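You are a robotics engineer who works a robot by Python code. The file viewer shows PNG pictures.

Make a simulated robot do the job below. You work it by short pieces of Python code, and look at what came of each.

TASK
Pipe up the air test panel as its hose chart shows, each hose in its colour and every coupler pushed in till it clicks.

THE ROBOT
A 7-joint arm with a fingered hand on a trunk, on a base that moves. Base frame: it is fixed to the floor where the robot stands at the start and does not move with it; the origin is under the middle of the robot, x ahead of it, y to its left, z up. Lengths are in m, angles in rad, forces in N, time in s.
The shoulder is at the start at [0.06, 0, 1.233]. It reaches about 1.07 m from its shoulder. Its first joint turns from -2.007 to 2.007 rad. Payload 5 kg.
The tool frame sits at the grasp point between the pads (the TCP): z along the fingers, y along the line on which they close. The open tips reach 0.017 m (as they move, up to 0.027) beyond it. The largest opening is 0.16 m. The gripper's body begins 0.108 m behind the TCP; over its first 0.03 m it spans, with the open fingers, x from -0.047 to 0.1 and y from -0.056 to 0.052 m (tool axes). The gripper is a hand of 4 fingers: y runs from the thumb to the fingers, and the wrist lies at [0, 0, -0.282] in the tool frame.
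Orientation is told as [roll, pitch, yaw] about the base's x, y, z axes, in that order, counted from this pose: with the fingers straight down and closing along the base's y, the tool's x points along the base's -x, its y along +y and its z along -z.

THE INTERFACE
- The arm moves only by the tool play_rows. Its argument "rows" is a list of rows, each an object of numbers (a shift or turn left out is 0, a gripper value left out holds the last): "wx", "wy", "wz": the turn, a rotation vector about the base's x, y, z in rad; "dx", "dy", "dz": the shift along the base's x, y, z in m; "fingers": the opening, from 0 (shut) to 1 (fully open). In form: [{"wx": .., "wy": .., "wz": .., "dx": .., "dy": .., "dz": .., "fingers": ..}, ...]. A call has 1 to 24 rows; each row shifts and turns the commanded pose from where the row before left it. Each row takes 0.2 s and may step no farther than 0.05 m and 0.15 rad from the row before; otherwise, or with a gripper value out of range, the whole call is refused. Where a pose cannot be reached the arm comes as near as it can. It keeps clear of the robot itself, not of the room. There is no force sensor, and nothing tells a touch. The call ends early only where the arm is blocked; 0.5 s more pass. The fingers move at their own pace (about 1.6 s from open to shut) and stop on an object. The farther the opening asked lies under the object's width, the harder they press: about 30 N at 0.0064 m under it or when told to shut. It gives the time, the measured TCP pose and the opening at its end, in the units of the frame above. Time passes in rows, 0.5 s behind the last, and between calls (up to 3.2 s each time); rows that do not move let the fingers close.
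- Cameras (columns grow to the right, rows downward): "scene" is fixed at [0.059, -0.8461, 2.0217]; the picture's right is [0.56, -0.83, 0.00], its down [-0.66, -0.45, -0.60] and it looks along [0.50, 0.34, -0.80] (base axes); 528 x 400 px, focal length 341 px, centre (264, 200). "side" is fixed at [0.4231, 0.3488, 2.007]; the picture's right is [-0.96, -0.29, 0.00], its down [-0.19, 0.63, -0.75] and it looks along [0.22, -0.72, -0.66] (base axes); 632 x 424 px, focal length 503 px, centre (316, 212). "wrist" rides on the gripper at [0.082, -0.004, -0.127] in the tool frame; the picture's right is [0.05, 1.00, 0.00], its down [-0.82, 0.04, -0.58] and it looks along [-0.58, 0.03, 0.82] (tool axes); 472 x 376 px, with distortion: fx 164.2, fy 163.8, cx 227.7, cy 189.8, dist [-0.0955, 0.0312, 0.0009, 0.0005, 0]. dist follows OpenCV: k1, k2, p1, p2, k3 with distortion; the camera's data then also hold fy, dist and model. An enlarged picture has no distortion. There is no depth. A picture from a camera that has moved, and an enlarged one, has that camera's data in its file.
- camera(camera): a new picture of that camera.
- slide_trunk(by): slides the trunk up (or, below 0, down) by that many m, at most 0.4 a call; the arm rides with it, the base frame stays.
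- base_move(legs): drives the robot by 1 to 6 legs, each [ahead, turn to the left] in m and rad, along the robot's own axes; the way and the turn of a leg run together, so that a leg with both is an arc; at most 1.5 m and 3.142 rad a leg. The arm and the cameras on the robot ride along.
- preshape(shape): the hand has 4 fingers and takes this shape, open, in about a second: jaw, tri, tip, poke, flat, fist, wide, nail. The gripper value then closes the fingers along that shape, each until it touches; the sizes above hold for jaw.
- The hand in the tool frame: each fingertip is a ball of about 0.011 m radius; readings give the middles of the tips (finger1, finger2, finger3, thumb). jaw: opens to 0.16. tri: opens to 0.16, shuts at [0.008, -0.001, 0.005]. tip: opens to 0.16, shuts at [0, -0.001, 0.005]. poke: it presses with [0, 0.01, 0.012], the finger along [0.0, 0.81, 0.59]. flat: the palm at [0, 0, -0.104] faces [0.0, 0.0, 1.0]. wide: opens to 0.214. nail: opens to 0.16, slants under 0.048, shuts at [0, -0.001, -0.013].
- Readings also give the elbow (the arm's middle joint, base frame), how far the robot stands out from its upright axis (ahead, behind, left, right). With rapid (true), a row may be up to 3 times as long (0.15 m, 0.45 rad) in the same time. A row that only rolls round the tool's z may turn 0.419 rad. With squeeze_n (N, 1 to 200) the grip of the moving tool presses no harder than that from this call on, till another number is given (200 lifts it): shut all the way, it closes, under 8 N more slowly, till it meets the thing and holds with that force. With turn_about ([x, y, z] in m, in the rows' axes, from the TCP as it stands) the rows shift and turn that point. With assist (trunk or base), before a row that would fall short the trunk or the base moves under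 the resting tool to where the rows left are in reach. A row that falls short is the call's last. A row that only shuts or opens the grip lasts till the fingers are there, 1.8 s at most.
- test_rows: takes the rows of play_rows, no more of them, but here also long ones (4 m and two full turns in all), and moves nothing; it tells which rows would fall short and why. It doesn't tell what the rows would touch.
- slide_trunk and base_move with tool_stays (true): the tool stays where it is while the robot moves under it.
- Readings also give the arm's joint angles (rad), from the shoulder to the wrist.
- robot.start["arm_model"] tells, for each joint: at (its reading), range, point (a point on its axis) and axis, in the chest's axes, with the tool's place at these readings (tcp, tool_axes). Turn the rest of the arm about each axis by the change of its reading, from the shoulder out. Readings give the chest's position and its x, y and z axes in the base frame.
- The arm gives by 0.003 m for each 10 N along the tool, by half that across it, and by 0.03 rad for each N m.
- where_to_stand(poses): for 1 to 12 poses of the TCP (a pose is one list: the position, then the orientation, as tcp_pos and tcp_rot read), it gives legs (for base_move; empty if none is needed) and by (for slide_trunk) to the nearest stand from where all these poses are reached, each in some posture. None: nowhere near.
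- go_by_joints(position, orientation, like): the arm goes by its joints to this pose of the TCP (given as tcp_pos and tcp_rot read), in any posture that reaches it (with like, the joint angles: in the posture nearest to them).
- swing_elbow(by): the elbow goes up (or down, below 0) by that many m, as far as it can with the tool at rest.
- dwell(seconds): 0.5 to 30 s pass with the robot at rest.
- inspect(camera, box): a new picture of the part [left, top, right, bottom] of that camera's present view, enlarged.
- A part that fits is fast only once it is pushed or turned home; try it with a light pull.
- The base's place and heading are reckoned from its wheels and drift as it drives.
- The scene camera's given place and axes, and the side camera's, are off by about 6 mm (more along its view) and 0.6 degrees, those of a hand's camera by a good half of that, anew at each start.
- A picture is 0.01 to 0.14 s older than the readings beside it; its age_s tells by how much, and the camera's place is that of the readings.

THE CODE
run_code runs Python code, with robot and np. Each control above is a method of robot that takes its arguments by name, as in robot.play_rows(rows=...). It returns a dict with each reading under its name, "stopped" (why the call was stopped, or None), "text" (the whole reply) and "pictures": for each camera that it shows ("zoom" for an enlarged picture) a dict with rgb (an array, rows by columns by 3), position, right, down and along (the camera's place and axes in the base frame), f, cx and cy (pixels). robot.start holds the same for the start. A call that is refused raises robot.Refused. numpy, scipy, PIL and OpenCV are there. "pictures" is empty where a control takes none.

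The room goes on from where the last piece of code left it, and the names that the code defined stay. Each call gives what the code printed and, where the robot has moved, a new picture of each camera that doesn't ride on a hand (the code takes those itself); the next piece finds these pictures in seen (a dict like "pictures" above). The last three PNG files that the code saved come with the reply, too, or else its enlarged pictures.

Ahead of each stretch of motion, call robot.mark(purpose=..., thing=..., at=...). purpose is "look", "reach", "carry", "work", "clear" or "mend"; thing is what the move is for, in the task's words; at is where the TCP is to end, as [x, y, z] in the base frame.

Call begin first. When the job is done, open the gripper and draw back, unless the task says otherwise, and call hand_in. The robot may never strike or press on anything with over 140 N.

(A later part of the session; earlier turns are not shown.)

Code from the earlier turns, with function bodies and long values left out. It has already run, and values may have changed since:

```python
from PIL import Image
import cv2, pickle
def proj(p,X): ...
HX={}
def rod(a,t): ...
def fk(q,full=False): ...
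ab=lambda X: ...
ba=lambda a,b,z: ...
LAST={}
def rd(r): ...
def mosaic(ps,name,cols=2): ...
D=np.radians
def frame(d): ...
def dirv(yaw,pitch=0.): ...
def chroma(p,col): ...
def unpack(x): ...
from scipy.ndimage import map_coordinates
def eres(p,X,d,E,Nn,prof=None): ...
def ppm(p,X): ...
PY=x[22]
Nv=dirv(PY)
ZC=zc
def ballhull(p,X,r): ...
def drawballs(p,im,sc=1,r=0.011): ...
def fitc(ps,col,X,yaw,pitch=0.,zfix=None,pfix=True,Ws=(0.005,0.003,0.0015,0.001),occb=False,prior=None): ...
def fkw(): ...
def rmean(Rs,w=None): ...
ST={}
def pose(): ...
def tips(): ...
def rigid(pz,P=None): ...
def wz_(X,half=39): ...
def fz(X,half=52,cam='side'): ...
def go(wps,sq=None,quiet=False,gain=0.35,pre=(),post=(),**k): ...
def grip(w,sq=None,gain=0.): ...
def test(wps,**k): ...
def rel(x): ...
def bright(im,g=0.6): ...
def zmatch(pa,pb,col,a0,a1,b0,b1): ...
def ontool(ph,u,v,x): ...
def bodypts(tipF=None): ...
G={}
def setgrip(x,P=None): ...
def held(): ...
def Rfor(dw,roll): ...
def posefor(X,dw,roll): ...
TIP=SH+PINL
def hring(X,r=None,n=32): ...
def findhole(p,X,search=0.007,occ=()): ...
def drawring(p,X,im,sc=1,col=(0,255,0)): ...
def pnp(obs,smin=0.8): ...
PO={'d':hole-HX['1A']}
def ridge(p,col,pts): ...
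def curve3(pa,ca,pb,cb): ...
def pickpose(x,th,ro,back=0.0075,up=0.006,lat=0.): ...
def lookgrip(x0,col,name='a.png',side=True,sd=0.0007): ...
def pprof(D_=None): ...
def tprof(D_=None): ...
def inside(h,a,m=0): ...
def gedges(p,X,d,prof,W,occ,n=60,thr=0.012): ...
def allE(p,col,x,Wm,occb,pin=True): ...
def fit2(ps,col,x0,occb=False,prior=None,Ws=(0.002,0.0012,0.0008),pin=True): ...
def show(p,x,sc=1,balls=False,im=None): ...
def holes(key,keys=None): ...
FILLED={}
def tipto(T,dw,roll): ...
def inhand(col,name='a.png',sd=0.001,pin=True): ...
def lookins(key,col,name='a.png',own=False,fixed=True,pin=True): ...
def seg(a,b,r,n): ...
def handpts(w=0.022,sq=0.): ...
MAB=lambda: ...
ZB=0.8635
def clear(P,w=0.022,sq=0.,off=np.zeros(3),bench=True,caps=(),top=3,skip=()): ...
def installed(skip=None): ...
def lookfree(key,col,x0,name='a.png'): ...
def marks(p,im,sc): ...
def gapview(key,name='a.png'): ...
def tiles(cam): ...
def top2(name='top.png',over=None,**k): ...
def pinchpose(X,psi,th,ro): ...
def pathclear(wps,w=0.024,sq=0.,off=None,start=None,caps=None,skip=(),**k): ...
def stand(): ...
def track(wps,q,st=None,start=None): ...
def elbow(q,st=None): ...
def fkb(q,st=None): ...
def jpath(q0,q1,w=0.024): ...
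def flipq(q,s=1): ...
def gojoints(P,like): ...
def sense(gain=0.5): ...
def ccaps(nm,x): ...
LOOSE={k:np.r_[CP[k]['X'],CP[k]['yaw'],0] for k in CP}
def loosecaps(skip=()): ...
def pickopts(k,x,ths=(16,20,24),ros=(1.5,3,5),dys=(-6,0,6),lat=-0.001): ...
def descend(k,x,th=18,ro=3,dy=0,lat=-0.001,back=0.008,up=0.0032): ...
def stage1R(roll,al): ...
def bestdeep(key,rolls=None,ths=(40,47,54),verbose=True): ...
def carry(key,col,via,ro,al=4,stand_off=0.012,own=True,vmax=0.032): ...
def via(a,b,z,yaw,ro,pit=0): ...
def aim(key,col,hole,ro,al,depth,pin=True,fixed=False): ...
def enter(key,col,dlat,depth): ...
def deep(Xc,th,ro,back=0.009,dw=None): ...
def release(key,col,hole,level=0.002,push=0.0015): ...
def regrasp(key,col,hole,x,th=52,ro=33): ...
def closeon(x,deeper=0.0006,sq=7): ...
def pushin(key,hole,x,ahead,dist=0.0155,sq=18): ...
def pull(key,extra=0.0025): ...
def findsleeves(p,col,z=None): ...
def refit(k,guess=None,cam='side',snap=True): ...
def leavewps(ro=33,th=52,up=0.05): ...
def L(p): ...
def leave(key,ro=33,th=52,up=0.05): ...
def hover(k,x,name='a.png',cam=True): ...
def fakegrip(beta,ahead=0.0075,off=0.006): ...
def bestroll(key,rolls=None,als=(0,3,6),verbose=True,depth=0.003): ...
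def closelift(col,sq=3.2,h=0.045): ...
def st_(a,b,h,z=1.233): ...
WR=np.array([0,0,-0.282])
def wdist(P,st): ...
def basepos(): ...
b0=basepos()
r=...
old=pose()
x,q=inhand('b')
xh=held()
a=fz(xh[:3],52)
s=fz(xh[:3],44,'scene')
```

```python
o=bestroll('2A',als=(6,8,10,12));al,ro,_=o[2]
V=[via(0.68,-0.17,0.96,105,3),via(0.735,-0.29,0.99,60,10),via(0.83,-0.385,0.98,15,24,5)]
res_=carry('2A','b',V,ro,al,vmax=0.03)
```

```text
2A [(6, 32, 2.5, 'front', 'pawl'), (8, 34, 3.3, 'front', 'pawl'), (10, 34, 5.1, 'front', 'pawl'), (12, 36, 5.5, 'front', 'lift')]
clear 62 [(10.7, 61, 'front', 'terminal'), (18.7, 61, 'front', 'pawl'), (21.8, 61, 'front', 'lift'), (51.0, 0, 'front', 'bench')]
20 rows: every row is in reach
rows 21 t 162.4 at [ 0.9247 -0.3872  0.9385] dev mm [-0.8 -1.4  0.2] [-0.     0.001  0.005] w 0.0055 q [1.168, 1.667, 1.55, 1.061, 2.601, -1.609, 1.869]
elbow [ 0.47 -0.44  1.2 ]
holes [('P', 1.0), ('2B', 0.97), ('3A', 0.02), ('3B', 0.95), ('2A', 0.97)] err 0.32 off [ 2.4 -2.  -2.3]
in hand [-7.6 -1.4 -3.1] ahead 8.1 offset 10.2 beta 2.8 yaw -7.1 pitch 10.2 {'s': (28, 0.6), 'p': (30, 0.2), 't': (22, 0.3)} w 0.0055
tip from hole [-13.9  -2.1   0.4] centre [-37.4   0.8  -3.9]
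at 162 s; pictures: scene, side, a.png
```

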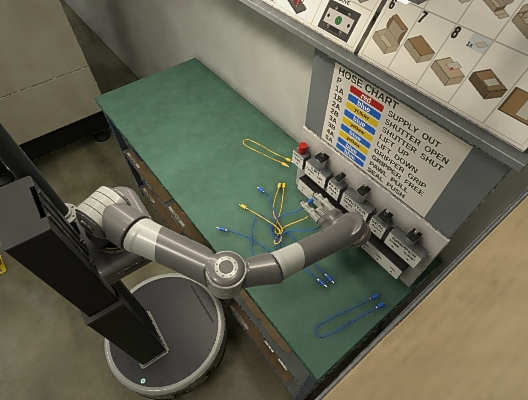

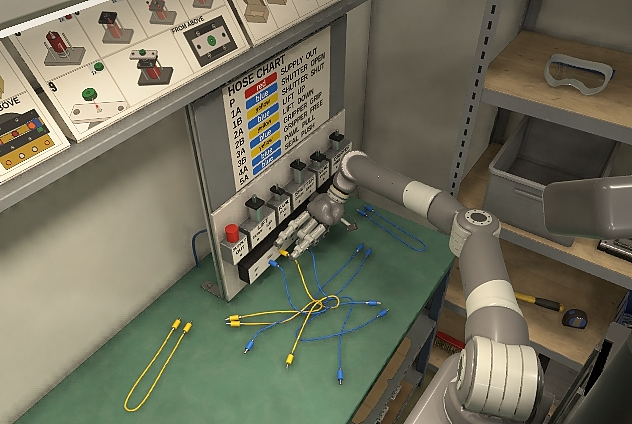

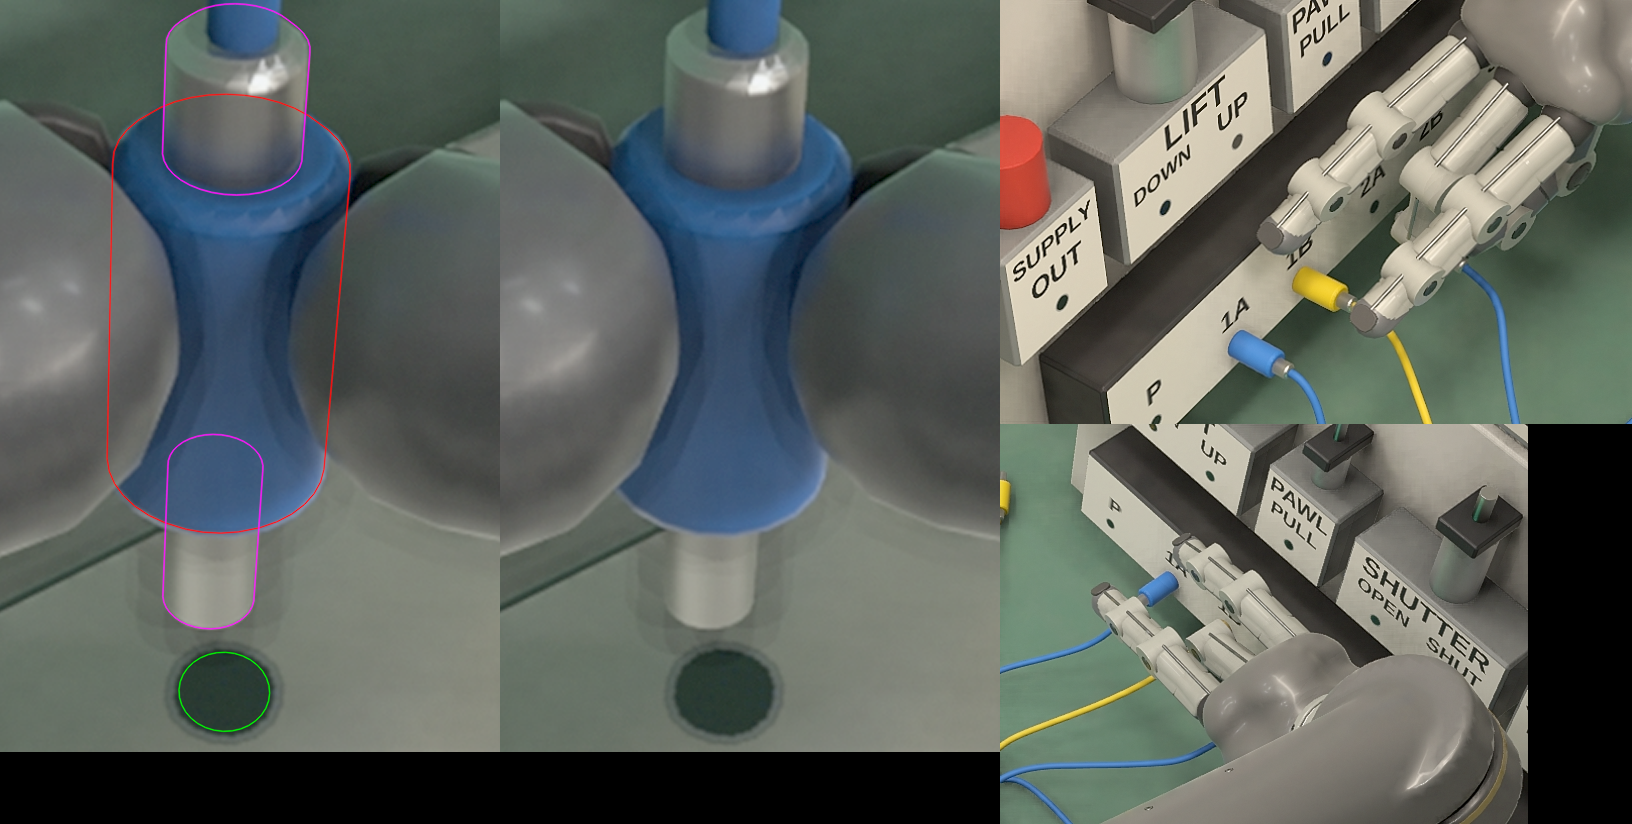

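```python
x,hole,tip=res_
o=bestroll('2A',als=(8,10,12));al,ro=11,35
robot.mark(purpose='work',thing='blue hose coupler into socket 2A',at=L(tipto(hole+0.002*Nv,stage1R(D(ro),D(al)),D(ro))[0]))
x,hole,tip=aim('2A','b',hole,ro,al,-0.0008)
```

```text
2A [(8, 32, 2.1, 'front', 'terminal'), (10, 34, 3.5, 'front', 'pawl'), (12, 34, 4.7, 'front', 'terminal')]
[(np.float64(5.2), 'front', 'terminal'), (np.float64(8.7), 'front', 'pawl')] [(np.float64(6.9), 'front', 'pawl')]
rows 4 t 163.4 at [ 0.9376 -0.3854  0.9388] dev mm [ 0.4 -1.4  0.5] [ 0.001 -0.003 -0.005] w 0.0055 q [1.103, 1.679, 1.578, 0.958, 2.625, -1.677, 1.874]
holes [('P', 1.0), ('2B', 0.97), ('3A', 0.13), ('3B', 0.92)] err 0.43 off [ 2.3 -1.5 -2.6]
in hand [-8.1 -1.4 -2.5] ahead 8.5 offset 10.9 beta 2.3 yaw -6.6 pitch 9.4 {'s': (29, 0.4), 'p': (40, 0.1), 't': (23, 0.0)} w 0.0055
tip from hole [-0.2 -0.3  0.1] centre [-23.7   2.4  -3.9]
at 163 s; pictures: scene, side, a.png
```

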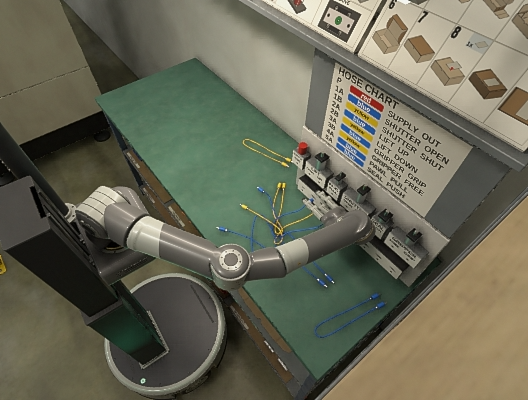

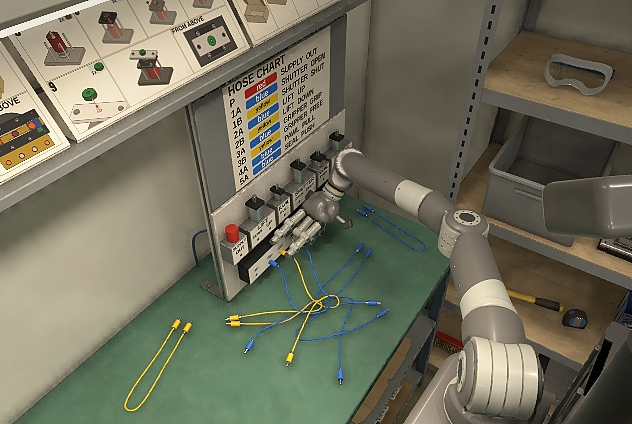

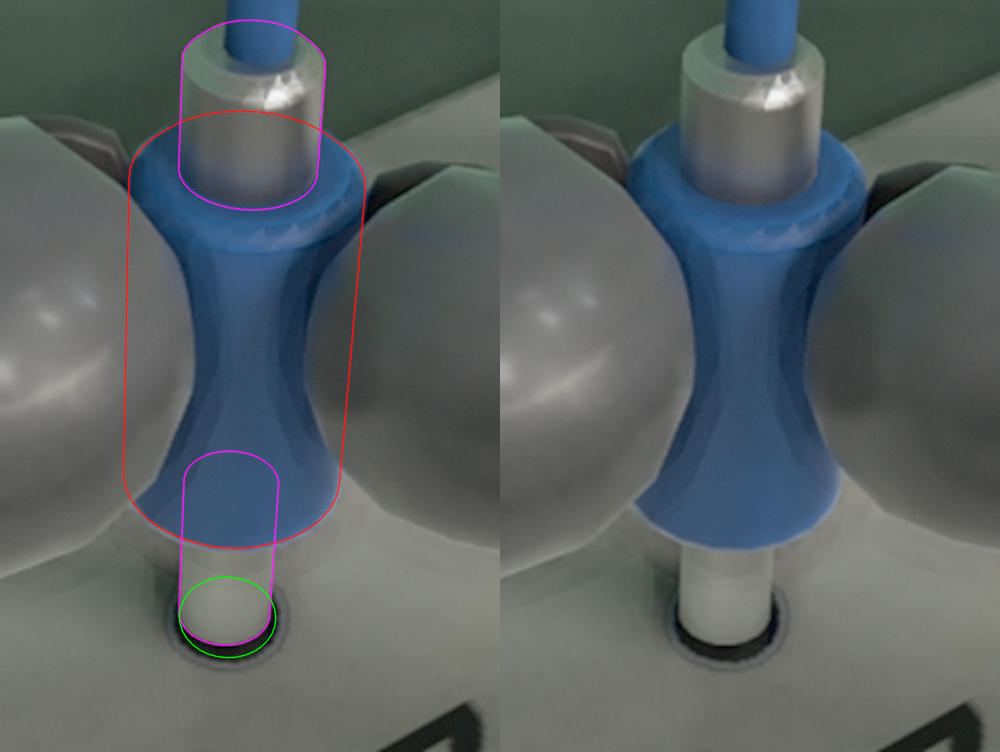

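```python
dl=(hole-tip);dl-=Nv*(dl@Nv)
p,R=pose();up=np.cross(Nv,R[:,1]);up/=np.linalg.norm(up)
x,hole,tip=enter('2A','b',dl*0.7,0.0035)
```

```text
rows 2 t 164.2 at [ 0.9411 -0.3852  0.9387] dev mm [ 0.4 -1.8  0.9] [-0.001 -0.003 -0.005] w 0.0055 q [1.087, 1.677, 1.578, 0.935, 2.628, -1.681, 1.869]
holes [('P', 1.0), ('2B', 0.97), ('3A', 0.14), ('3B', 0.92)] err 0.09 off [ 1.6 -1.4 -2.4]
in hand [-5.6 -1.4 -2.4] ahead 5.6 offset 11.3 beta -0.4 yaw -8.2 pitch 11.6 {'s': (29, 0.4), 't': (20, 0.2)} w 0.0055
tip from hole [ 1.4 -0.4  0.3] centre [-21.9   2.9  -4.6]
at 164 s; pictures: scene, side, a.png
```

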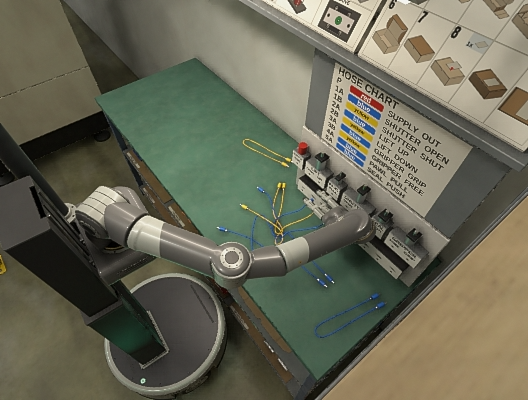

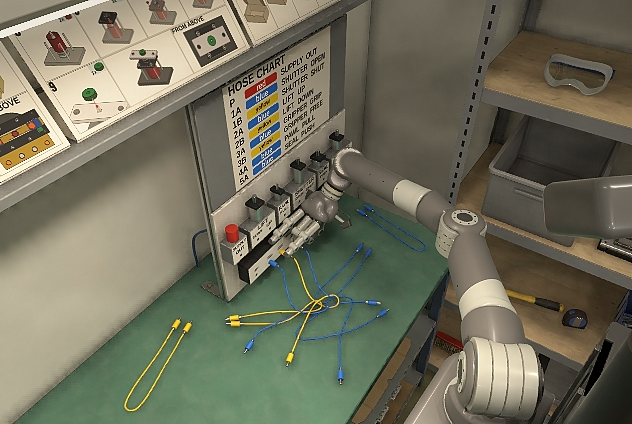

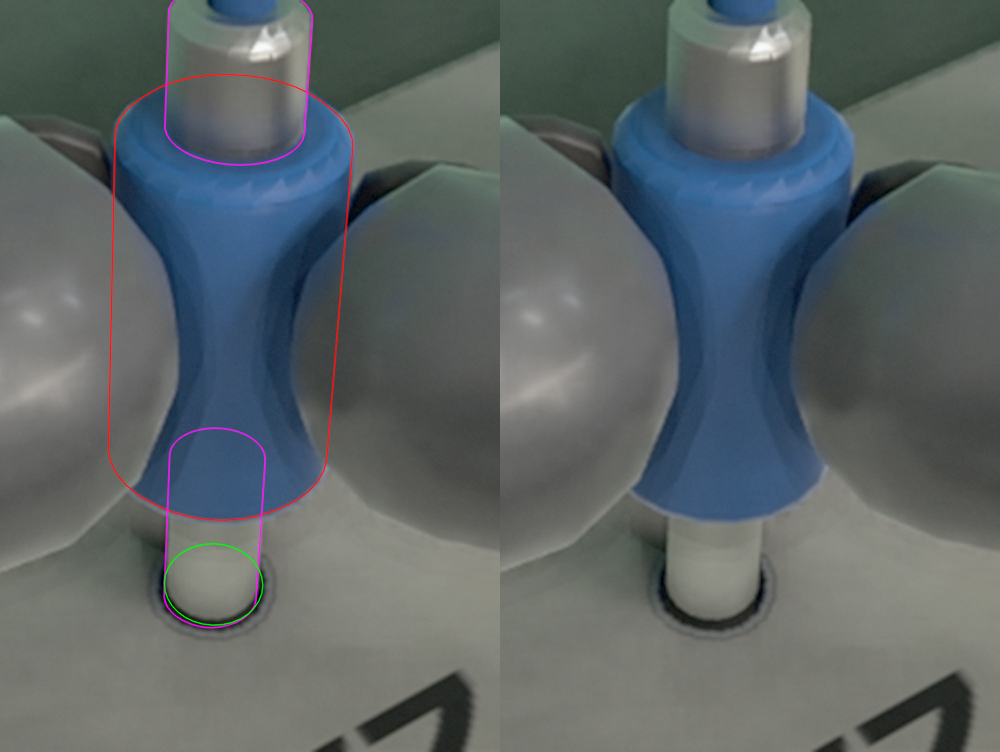

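```python
def levelpose(level,push,dro=0.,dth=0.):
    p,R=pose();up=np.cross(Nv,R[:,1]);up/=np.linalg.norm(up);c=held()[:3]
    M=rod(Nv,D(dro))@rod(R[:,1],-D(dth));return c+push*Nv+level*up+M@(p-c),M@R
for dro in(0,-2,-4):
    for dth in(0,3):
        P=levelpose(0.004,0.002,dro,dth);print(dro,dth,clear(P,0.006,0.6,hole-HX['2A'],caps=installed(),top=2),clear(P,0.019,0,hole-HX['2A'],caps=installed(),top=2))
```

```text
0 0 [(np.float64(2.0), 'front', 'pawl'), (np.float64(6.1), 'front', 'shutter')] [(np.float64(-0.1), 'front', 'pawl'), (np.float64(2.7), 'front', 'lift')]
0 3 [(np.float64(3.8), 'front', 'pawl'), (np.float64(10.0), 'front', 'shutter')] [(np.float64(2.4), 'front', 'pawl'), (np.float64(2.6), 'front', 'lift')]
-2 0 [(np.float64(2.7), 'front', 'pawl'), (np.float64(6.6), 'palm', 'shutter')] [(np.float64(0.5), 'front', 'pawl'), (np.float64(4.4), 'front', 'lift')]
-2 3 [(np.float64(4.4), 'front', 'pawl'), (np.float64(7.8), 'front', 'terminal')] [(np.float64(2.9), 'front', 'pawl'), (np.float64(4.0), 'front', 'lift')]
-4 0 [(np.float64(3.5), 'front', 'pawl'), (np.float64(3.6), 'front', 'terminal')] [(np.float64(1.3), 'front', 'pawl'), (np.float64(6.6), 'palm', 'shutter')]
-4 3 [(np.float64(4.6), 'front', 'terminal'), (np.float64(5.1), 'front', 'pawl')] [(np.float64(3.5), 'front', 'pawl'), (np.float64(6.3), 'front', 'lift')]
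at 164 s; pictures: none, as the robot has not moved
```

```python
def level(key,col,hole,lv=0.004,push=0.002,dro=-3,dth=3):
    x0=held();tip=x0[:3]+TIP*dirv(x0[3],x0[4]);P=levelpose(lv,push,dro,dth);p,R=pose();up=np.cross(Nv,R[:,1]);up/=np.linalg.norm(up)
    go([P+(0.0018,)],gain=0,ease=False,wmax=0.04)
    c=x0[:3]+lv*up+0.3*push*Nv;d=hole+0.002*Nv-c;d/=np.linalg.norm(d);setgrip(np.r_[c,np.arctan2(d[1],d[0]),np.arcsin(d[2])])
    return lookins(key,col,fixed=False,pin=False)
x,hole,tip=level('2A','b',hole)
```

```text
rows 3 t 165.3 at [ 0.9433 -0.3875  0.9416] dev mm [0.5 0.1 0. ] [-0.003  0.003  0.   ] w 0.0055 q [1.14, 1.674, 1.581, 1.049, 2.531, -1.581, 1.881]
holes [('P', 1.0), ('2B', 0.97), ('3A', 0.11), ('3B', 0.94)] err 0.09 off [ 2.  -2.5 -1.9]
in hand [-3.2 -1.6 -1.9] ahead 4.8 offset 11.3 beta 7.6 yaw -5.5 pitch 7.3 {'s': (34, 0.4), 't': (22, 0.2)} w 0.0055
tip from hole [ 1.3 -0.   0.1] centre [-22.4   2.3  -2.9]
at 165 s; pictures: scene, side, a.png
```

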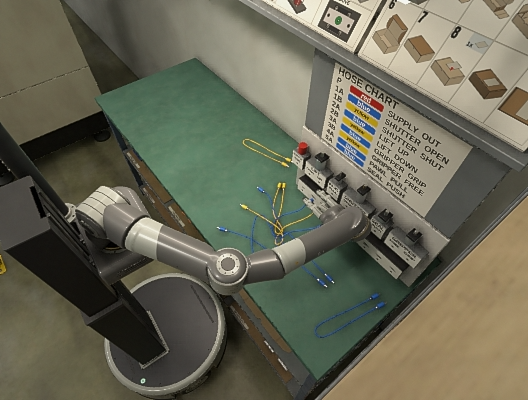

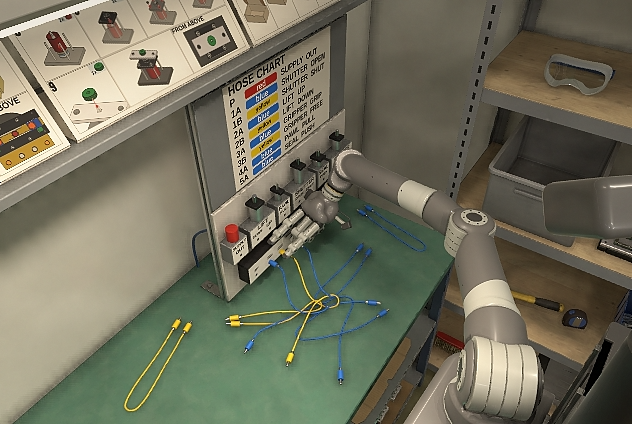

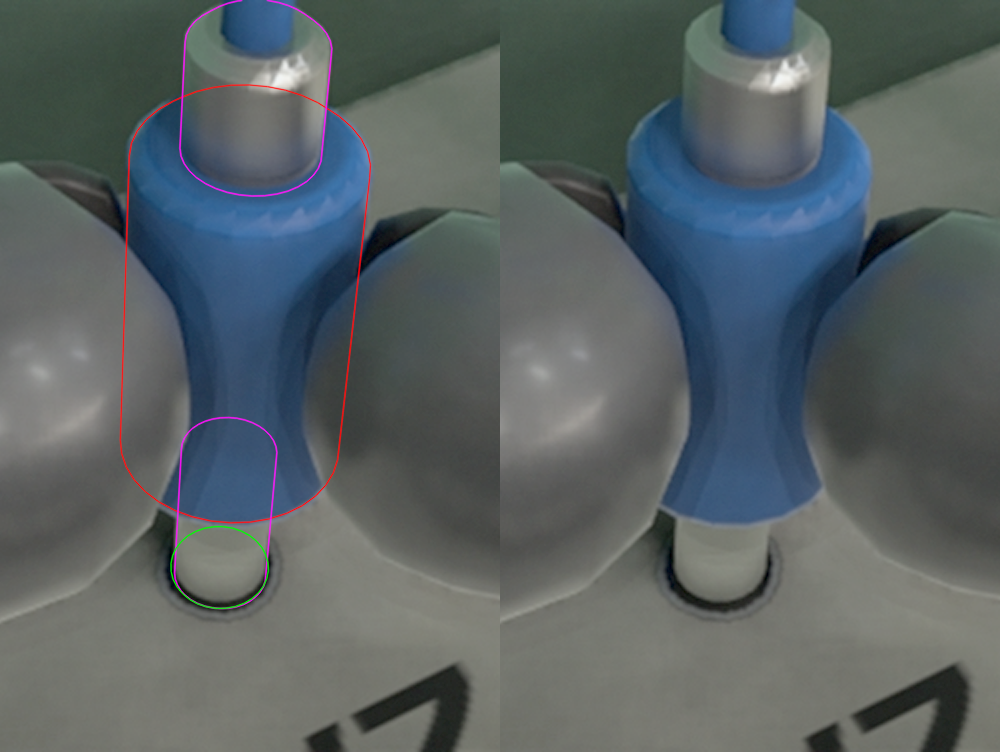

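```python
import os,glob
fs=sorted(glob.glob('*_zoom.png'),key=lambda f:int(f.split('_')[0]));print(os.getcwd(),len(fs),fs[:3],fs[-3:])
sel=[f for f in fs if 560<=int(f.split('_')[0])<=612];print(sel)
ims=[]
for f in sel:
    im=np.array(Image.open(f).convert('RGB'))
    if im.shape[1]==472:
        t=cv2.resize(bright(im,.6),None,fx=.5,fy=.5);cv2.putText(t,f[:3],(3,14),0,.5,(255,0,0),1);ims.append(t)
mosaic(ims,'a.png',6)
```

```text
/workdir/runs/start0 0 [] []
[]
Traceback (most recent call last):
  File "code119", line 10, in <module>
    mosaic(ims,'a.png',6)
    ~~~~~~^^^^^^^^^^^^^^^
  File "code21", line 17, in mosaic
    h=max(i.shape[0] for i in ims);w=max(i.shape[1] for i in ims);rows=(len(ims)+cols-1)//cols
ValueError: max() iterable argument is empty
at 165 s; pictures: none, as the robot has not moved
```

```python
P=levelpose(0.0025,0.002,0,4);print(clear(P,0.006,0.6,hole-HX['2A'],caps=installed(),top=2),clear(P,0.019,0,hole-HX['2A'],caps=installed(),top=2))
x,hole,tip=level('2A','b',hole,0.0025,0.002,0,4)
```

```text
[(np.float64(5.7), 'front', 'pawl'), (np.float64(9.3), 'front', 'terminal')] [(np.float64(2.9), 'front', 'lift'), (np.float64(4.9), 'front', 'pawl')]
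rows 2 t 166.2 at [ 0.9454 -0.3887  0.9436] dev mm [ 0.3 -0.5  0.1] [ 0.004 -0.003 -0.002] w 0.006 q [1.196, 1.693, 1.592, 1.129, 2.475, -1.48, 1.866]
holes [('P', 1.0), ('2B', 0.66), ('3A', 0.09), ('3B', 0.93)] err 0.06 off [ 1.3 -3.1 -2.1]
in hand [-0.5 -1.1 -1.7] ahead 3.6 offset 11.5 beta 15.0 yaw -4.5 pitch 4.0 {'s': (35, 0.4), 't': (20, 0.4)} w 0.006
tip from hole [1.7 0.6 0.4] centre [-22.1   2.5  -1.3]
at 166 s; pictures: scene, side, a.png
```

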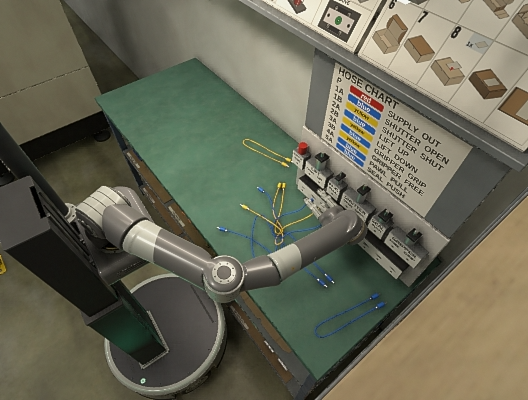

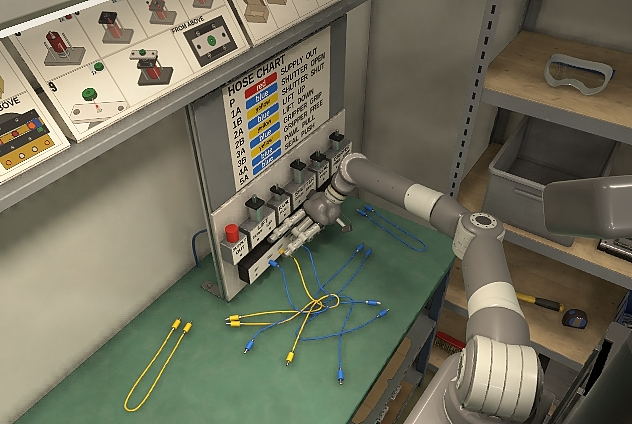

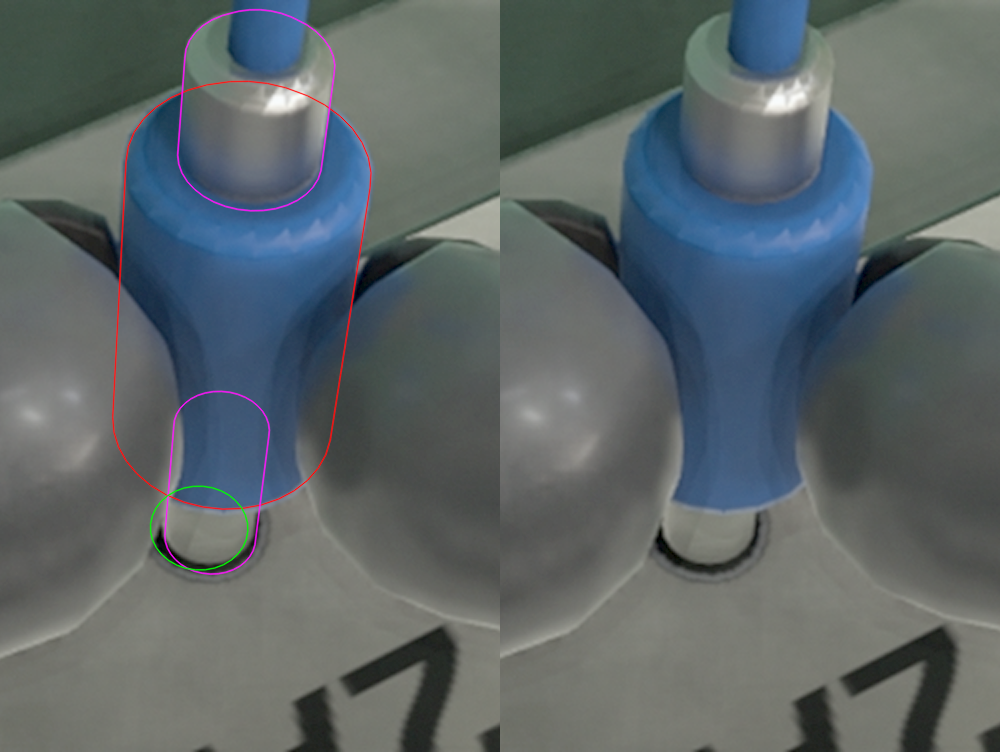

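```python
def letgo(key,col,hole,w=0.02):
    grip(w,sq=30)
    tip=hole+0.002*Nv;d0=dirv(PY+D(-2),D(9.5));x0=np.r_[tip-TIP*d0,PY+D(-2),D(9.5)]
    q=wz_(x0[:3]+0.003*Nv,39)
    try: x,n,e=fitc([q],col,x0[:3],x0[3],x0[4],occb=True,pfix=False)
    except ValueError: print('not seen');return None,0,bright(q['rgb'],.6)
    print('free: tip',np.round(1000*ab(x[:3]+TIP*dirv(x[3],x[4])-hole),1),'yaw',round(np.degrees(x[3]-PY),1),'pitch',round(np.degrees(x[4]),1),n,round(e,2))
    return x,n,np.hstack([bright(show(q,x),.6),bright(q['rgb'],.6)])
hole=HX['2A']+ba(0.0018,-0.0025,-0.002)
x,n,im=letgo('2A','b',hole);Image.fromarray(im).save('a.png')
```

```text
t 168.0 w 0.0197 [[0.0301, 0.1242, -0.0152], [-0.0009, 0.0204, -0.0108], [-0.0303, 0.1236, -0.0138], [-0.001, -0.0229, -0.014]] dev [ 0.2 -0.2 -0. ]
not seen
at 168 s; pictures: scene, side, a.png
```

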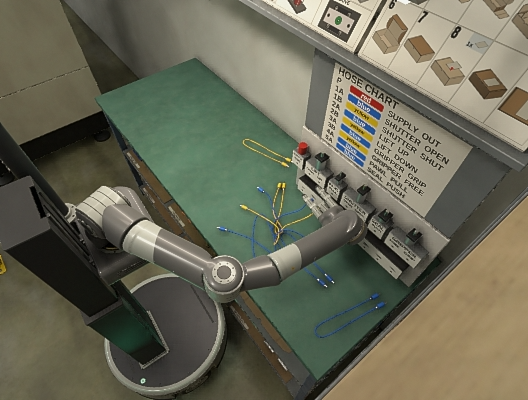

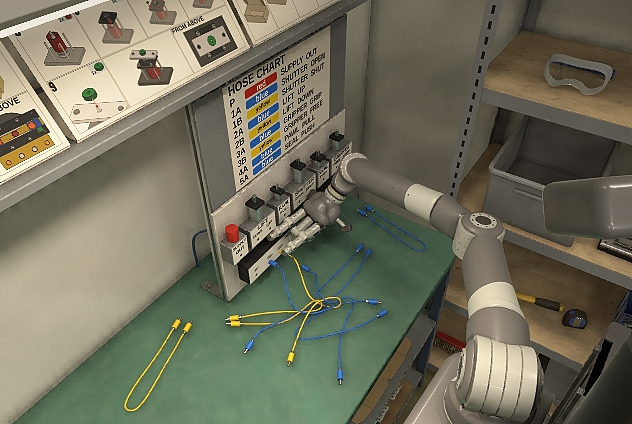

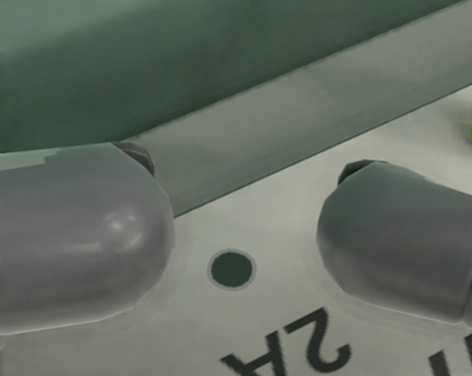

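```python
a=fz(ba(0.90,-0.36,0.87),70);s=fz(ba(0.90,-0.36,0.87),60,'scene');w=robot.camera(camera='wrist')['pictures']['wrist']
mosaic([bright(a['rgb'],.75),bright(s['rgb'],.75),bright(w['rgb'],.6)],'a.png',3);top2()
```

```text
at 168 s; pictures: a.png, top.png
```

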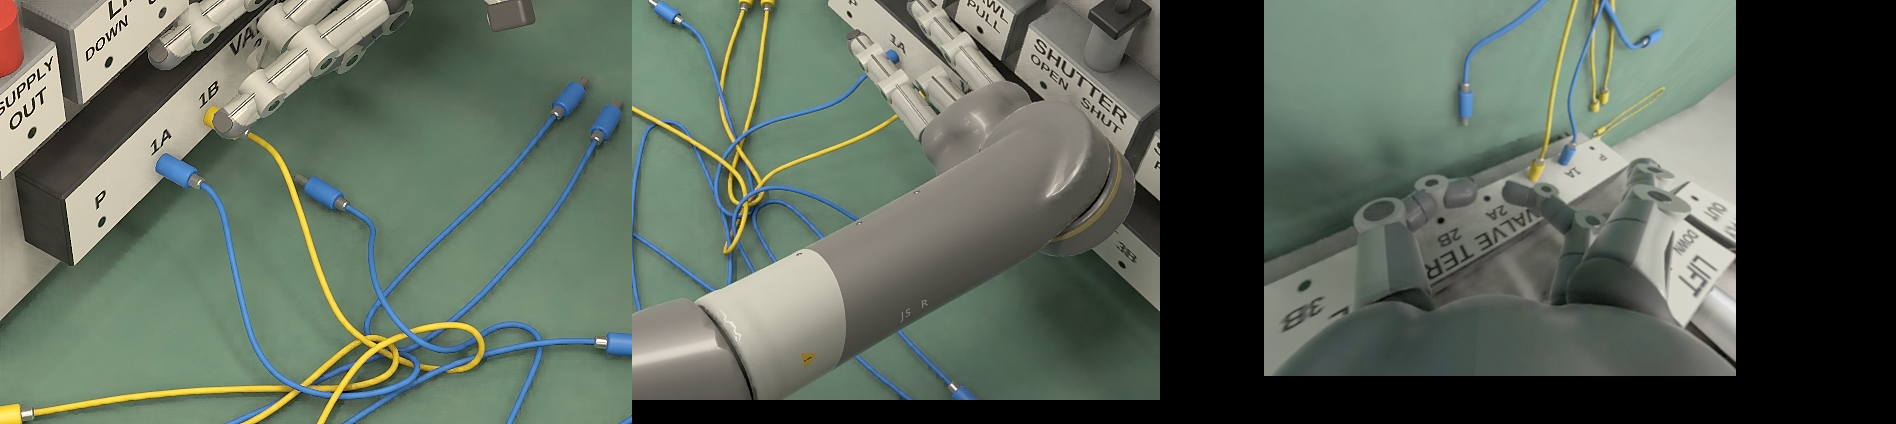

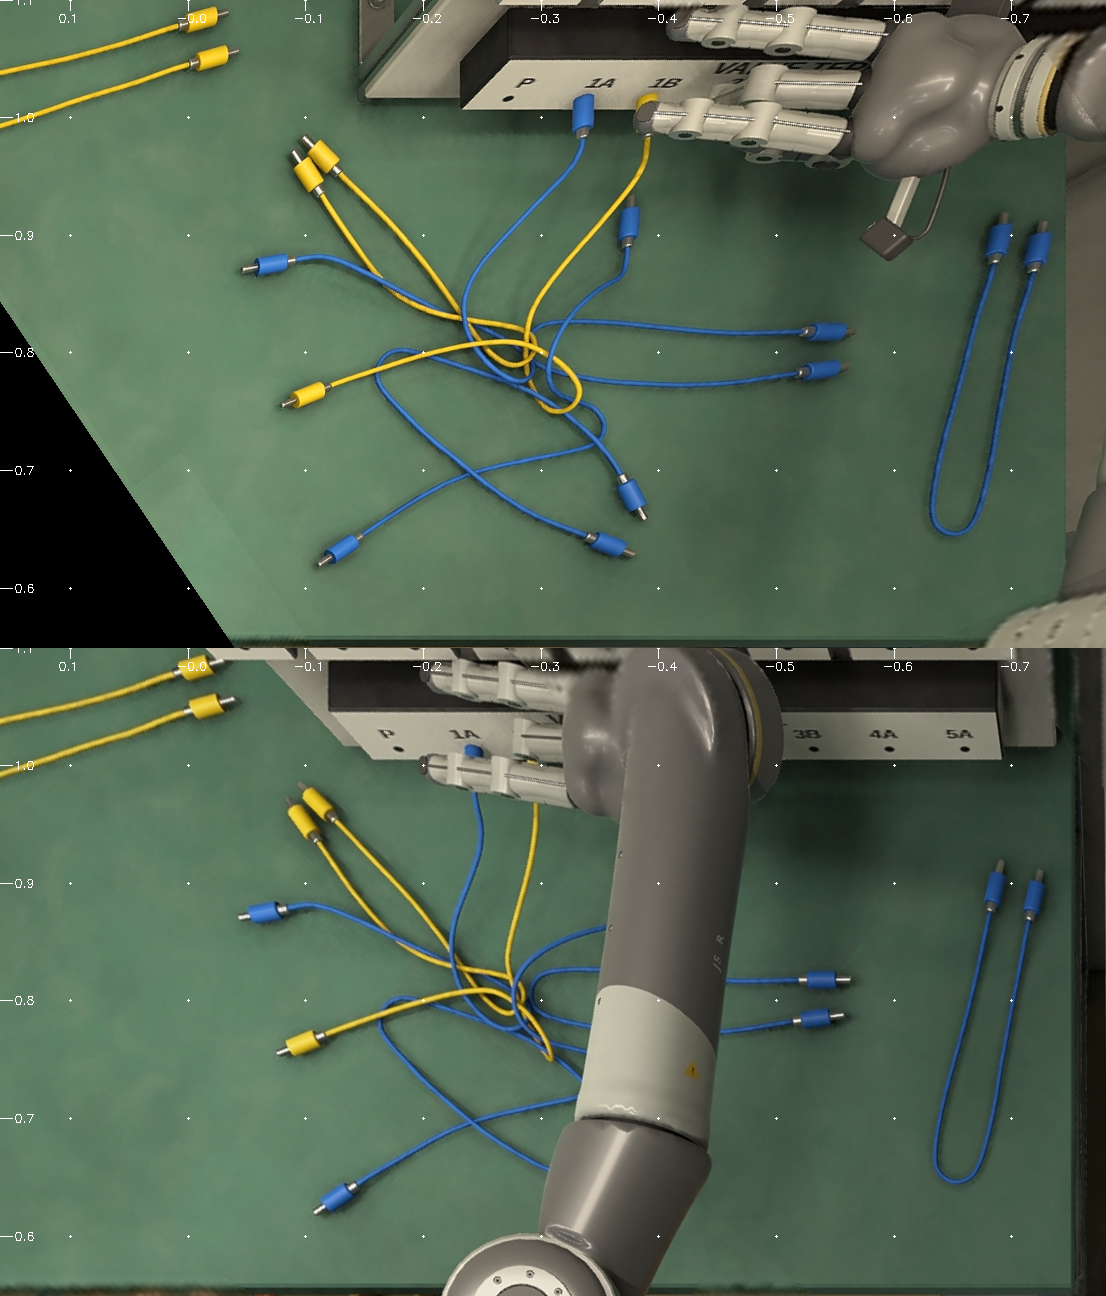

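```python
im=refit('B2a',(0.911,-0.375,-2));x=LOOSE['B2a']
q=wz_(x[:3],45);y,n,e=fitc([q],'b',x[:3]+PO['d'],x[3],prior=lambda y:[(y[2]-(ZC-0.002))/0.0005]);print('wrist',ab(y[:3]),np.degrees(y[3]-PY),n,e)
def hosecurve(pa,pb,col,start,d0,L=0.2,step=0.008):
    """follow a hose from a socket in two calibrated pictures"""
    gs=[cv2.GaussianBlur(np.clip(chroma(p,col)-(0.1 if col=='b' else 0.2),0,None).astype(np.float32),(0,0),2.0) for p in(pa,pb)]
    beams=[(0,[start],d0)]
    for i in range(int(L/step)):
        nb=[]
        for sc,pts,d in beams:
            _,e1,e2=frame(d)
            for u in(-.3,-.15,0,.15,.3):
                for v in(-.3,-.15,0,.15,.3):
                    dn=d+u*e1+v*e2;dn/=np.linalg.norm(dn);X=pts[-1]+step*dn
                    if X[2]<ZB: continue
                    s=[map_coordinates(g,[[uv[1]],[uv[0]]],order=1)[0] for g,uv in zip(gs,(proj(pa,X),proj(pb,X)))]
                    nb.append((sc+min(s[0],.15)+min(s[1],.15)-0.15*(u*u+v*v),pts+[X],dn))
        nb.sort(key=lambda t:-t[0]);beams=nb[:25]
    return np.array(beams[0][1])
pa=fz(ba(0.88,-0.3,0.9),75);pb=fz(ba(0.88,-0.3,0.9),62,'scene')
HC={}
for k in('1A','1B'):
    HC[k]=hosecurve(pa,pb,FILLED[k],HX[k]-0.032*Nv,-Nv,0.17);print(k,np.round([ab(v) for v in HC[k][::3]],3).tolist())
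ia=bright(pa['rgb'],.75);ib=bright(pb['rgb'],.75)
for k in HC:
    for p_,i_ in((pa,ia),(pb,ib)):
        for u,v in proj(p_,HC[k]): cv2.circle(i_,(int(u),int(v)),2,(255,0,0),-1)
mosaic([ia,ib,im,bright(show(q,y),.6)],'a.png',2)
```

```text
B2a side [ 0.9082 -0.3723] -2.9 78 0.33
wrist [ 0.9085 -0.3762  0.8692] -6.209690192697484 78 0.33267020857172724
1A [[0.934, -0.28, 0.948], [0.915, -0.276, 0.935], [0.907, -0.269, 0.914], [0.891, -0.256, 0.901], [0.874, -0.242, 0.891], [0.855, -0.231, 0.882], [0.832, -0.228, 0.878], [0.809, -0.234, 0.877]]
1B [[0.934, -0.33, 0.948], [0.911, -0.326, 0.945], [0.894, -0.319, 0.93], [0.876, -0.308, 0.918], [0.86, -0.296, 0.905], [0.842, -0.285, 0.894], [0.821, -0.278, 0.885], [0.798, -0.274, 0.886]]
at 168 s; pictures: a.png
```

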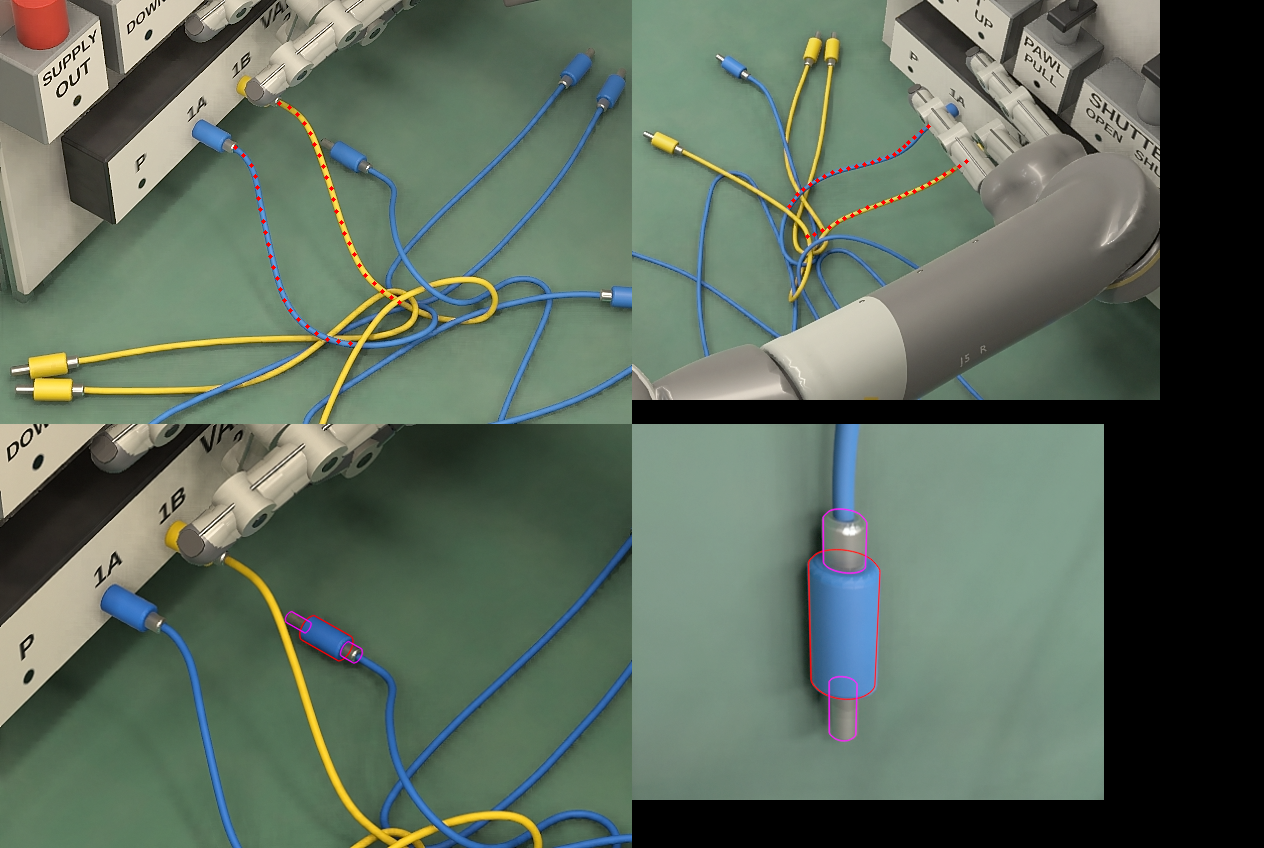

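```python
def hcaps(k): return [('h'+k,HC[k][i],HC[k][i+1],0.0023) for i in range(len(HC[k])-1)]
xB=y.copy()
for dy in(0,8,14,20):
    for th in(7,12):
        yy=xB.copy();yy[3]+=D(dy);P=pickpose(yy,th,2,0.007,0.0045,0)
        o=clear(P,0.021,0,PO['d'],caps=installed(),skip=('thumb','finger','rear','front'),top=2);h=clear(P,0.021,0,PO['d'],caps=hcaps('1A')+hcaps('1B'),bench=False,top=40);hh={}
        for d_,a_,b_ in h:
            if b_[0]=='h': hh.setdefault((a_,b_),float(d_))
        print(dy,th,[(float(a),b,c) for a,b,c in o],hh)
```

```text
0 7 [(-4.3, 'front', '1B'), (9.6, 'front', '1A')] {('finger', 'h1B'): -10.7, ('front', 'h1B'): -6.8, ('rear', 'h1A'): -2.5, ('rear', 'h1B'): 0.2, ('front', 'h1A'): 13.2}
0 12 [(2.1, 'front', '1B'), (9.3, 'front', '1A')] {('finger', 'h1B'): -12.8, ('front', 'h1B'): -5.5, ('rear', 'h1B'): -1.7, ('rear', 'h1A'): -0.8, ('front', 'h1A'): 10.6}
8 7 [(2.9, 'front', '1B'), (10.8, 'front', '1A')] {('finger', 'h1B'): -9.8, ('front', 'h1B'): -5.3, ('rear', 'h1B'): -1.6, ('rear', 'h1A'): 1.7, ('front', 'h1A'): 3.8}
8 12 [(9.1, 'front', '1B'), (12.6, 'front', '1A')] {('finger', 'h1B'): -7.6, ('front', 'h1B'): -4.4, ('rear', 'h1B'): -3.5, ('front', 'h1A'): 0.5, ('rear', 'h1A'): 3.4}
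14 7 [(8.3, 'front', '1B'), (14.7, 'front', '1A')] {('finger', 'h1B'): -8.3, ('front', 'h1B'): -4.7, ('rear', 'h1B'): -4.7, ('front', 'h1A'): -4.0, ('rear', 'h1A'): 9.0}
14 12 [(14.3, 'front', '1B'), (17.6, 'front', '1A')] {('finger', 'h1B'): -7.9, ('front', 'h1A'): -6.9, ('rear', 'h1B'): -6.6, ('front', 'h1B'): -3.5, ('rear', 'h1A'): 9.6}
20 7 [(13.4, 'front', '1B'), (20.3, 'front', '1A')] {('front', 'h1A'): -8.1, ('rear', 'h1B'): -8.1, ('finger', 'h1B'): -7.2, ('front', 'h1B'): -4.2}
20 12 [(19.4, 'front', '1B'), (23.8, 'front', '1A')] {('front', 'h1A'): -10.7, ('rear', 'h1B'): -10.3, ('finger', 'h1B'): -5.4, ('front', 'h1B'): -1.9}
at 168 s; pictures: none, as the robot has not moved
```

```python
yy=xB.copy();yy[3]+=D(10);p,R=pose()
wps=[(p-0.028*Nv,R,0.014),pinchpose(ba(0.89,-0.386,0.925),5,13,14)+(0.02,),pickpose(yy,10,3,0.008,0.02,0)+(0.018,),pickpose(yy,10,2,0.0072,0.0028,0)+(0.006,)]
pathclear(wps,w=0.021,skip=('thumb','finger','rear','front'));r=test(wps)
if 'every row' in r['text']:
    robot.mark(purpose='mend',thing='blue hose coupler for 2A, which fell from the socket',at=L(wps[-1][0]))
    go(wps,fing=0.023,gain=0)
    q=wz_(xB[:3],60);x2,n,e=fitc([q],'b',xB[:3]-ST['dev'][0],xB[3],occb=True);print('rel',rel(x2),'yaw',round(np.degrees(x2[3]-PY),1),n,round(e,2),LAST['fingertips']);setgrip(x2)
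    s=fz(ba(0.9,-0.33,0.9),52);mosaic([bright(show(q,x2),.55),bright(s['rgb'],.75)],'a.png',2)
```

```text
clear 20 [(6.0, 15, 'front', '1A'), (6.5, 0, 'front', 'lift'), (8.3, 19, 'front', '1B'), (10.6, 0, 'front', 'pawl')]
11 rows: every row is in reach
rows 11 t 170.6 at [ 0.9035 -0.374   0.8586] dev mm [ 0.2 -2.3  1.5] [ 0.005 -0.009  0.003] w 0.0242 q [1.166, 1.569, 1.342, 1.452, 2.0, -1.368, 2.112]
rel [ 6.4  4.3 -3.6] yaw -10.0 72 1.06 [[0.03, 0.1258, -0.0155], [0.0002, 0.0221, -0.012], [-0.0303, 0.1236, -0.0138], [0.0005, -0.0239, -0.0139]]
at 171 s; pictures: scene, side, a.png
```

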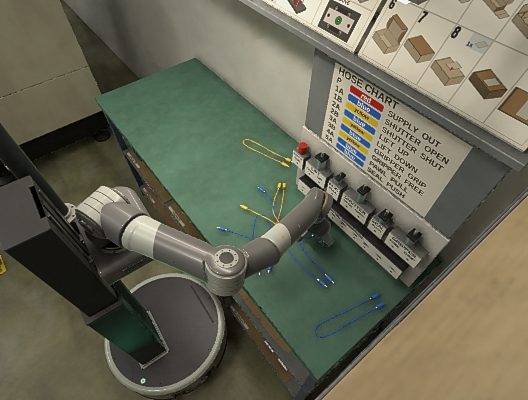

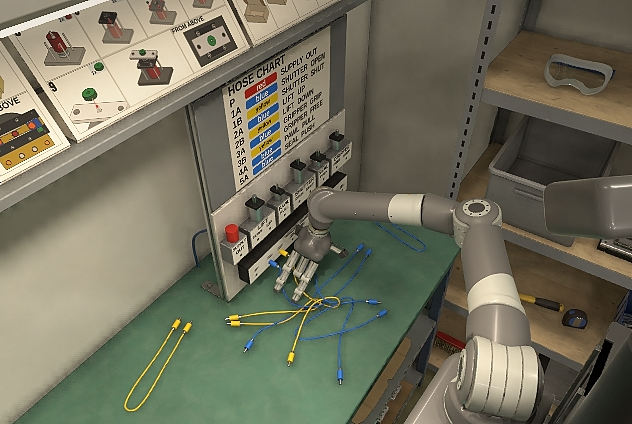

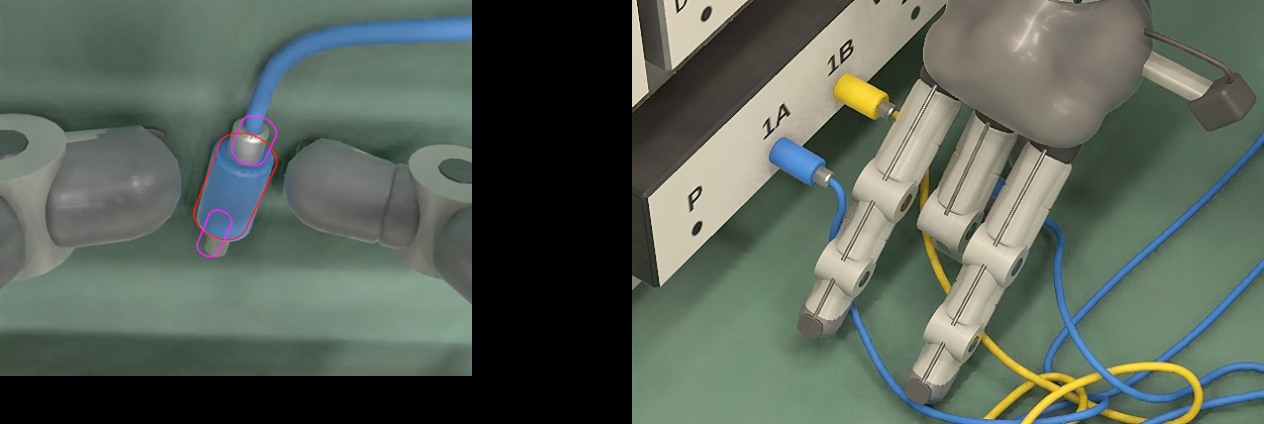

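```python
def closelift(col,sq=3.2,h=0.045,sh=np.zeros(3)):
    p,R=pose();G['c'][1]=-0.0013;G['d'][1]=0;G['d']/=np.linalg.norm(G['d']);G['c'][2]=-0.0035
    go([(p+[0,0,0.016],R,0.007),(p+[0,0,h]+sh,R,0.011)],pre=[dict(fingers=0.0)],sq=sq,gain=0.2)
    print(LAST['fingertips']);x,q=inhand(col);return x,bright(show(q,x),.55)
robot.mark(purpose='carry',thing='blue hose coupler to socket 2A',at=L(HX['2A']-0.04*Nv))
x,im=closelift('b',h=0.04,sh=ba(-0.004,-0.010,0));s=fz(ba(0.9,-0.35,0.9),52);mosaic([im,bright(s['rgb'],.75)],'a.png',2)
```

```text
rows 8 t 173.6 at [ 0.8997 -0.3839  0.8989] dev mm [0.5 0.5 1.5] [-0.002 -0.004  0.003] w 0.0101 q [1.185, 1.503, 1.37, 1.475, 2.072, -1.415, 2.121]
[[0.0298, 0.1103, -0.0022], [0.0002, 0.0146, -0.0122], [-0.0295, 0.1077, -0.0034], [0.0001, -0.0179, -0.0129]]
in hand [-9.5 -2.  -7. ] ahead 10.9 offset 3.9 beta 15.4 yaw -0.3 pitch -5.5 {'s': (38, 0.3), 'p': (28, 0.2), 't': (15, 0.6)} w 0.0101
at 174 s; pictures: scene, side, a.png
```

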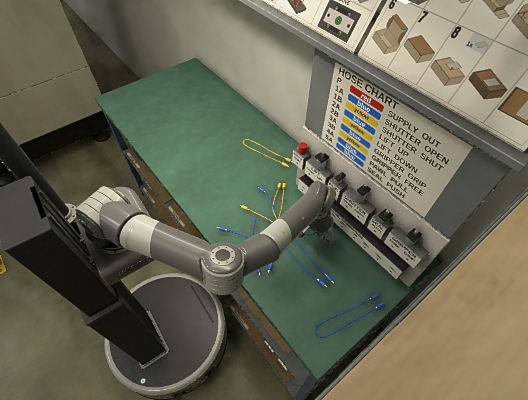

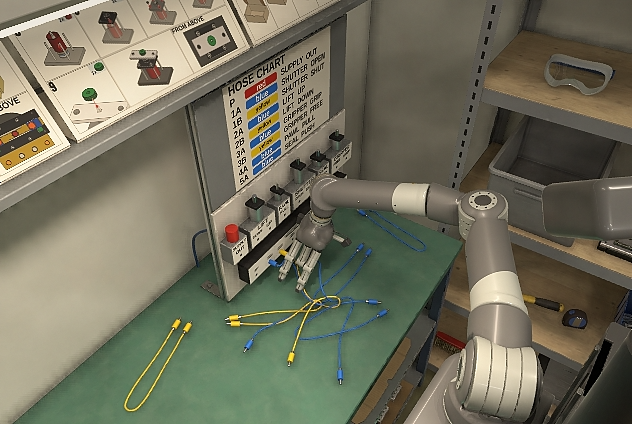

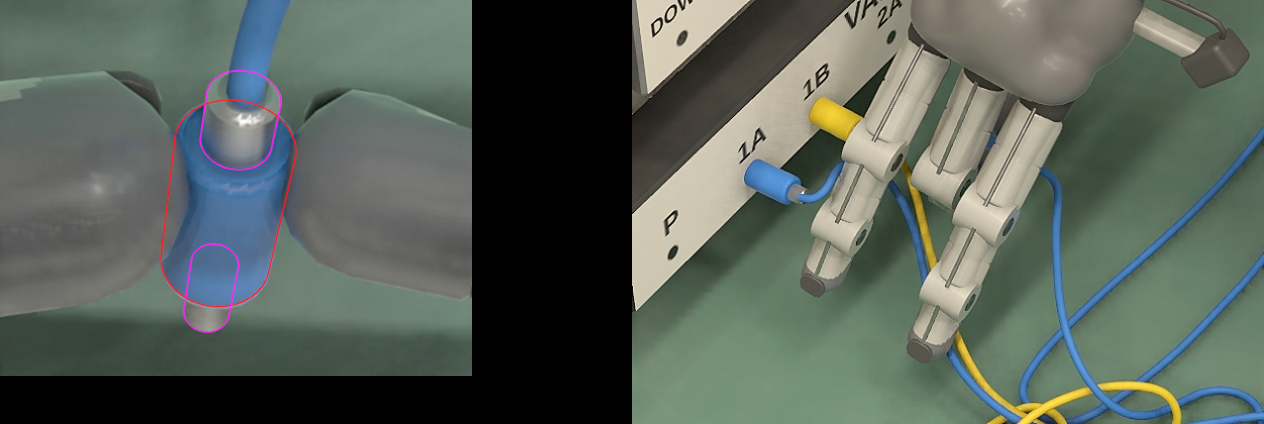

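```python
s=fz(ba(0.91,-0.30,0.93),36);sc=fz(ba(0.9,-0.29,0.92),30,'scene');q=wz_(ba(0.91,-0.30,0.925),70)
mosaic([bright(s['rgb'],.75),bright(sc['rgb'],.75),bright(q['rgb'],.6)],'a.png',3)
```

```text
at 174 s; pictures: a.png
```

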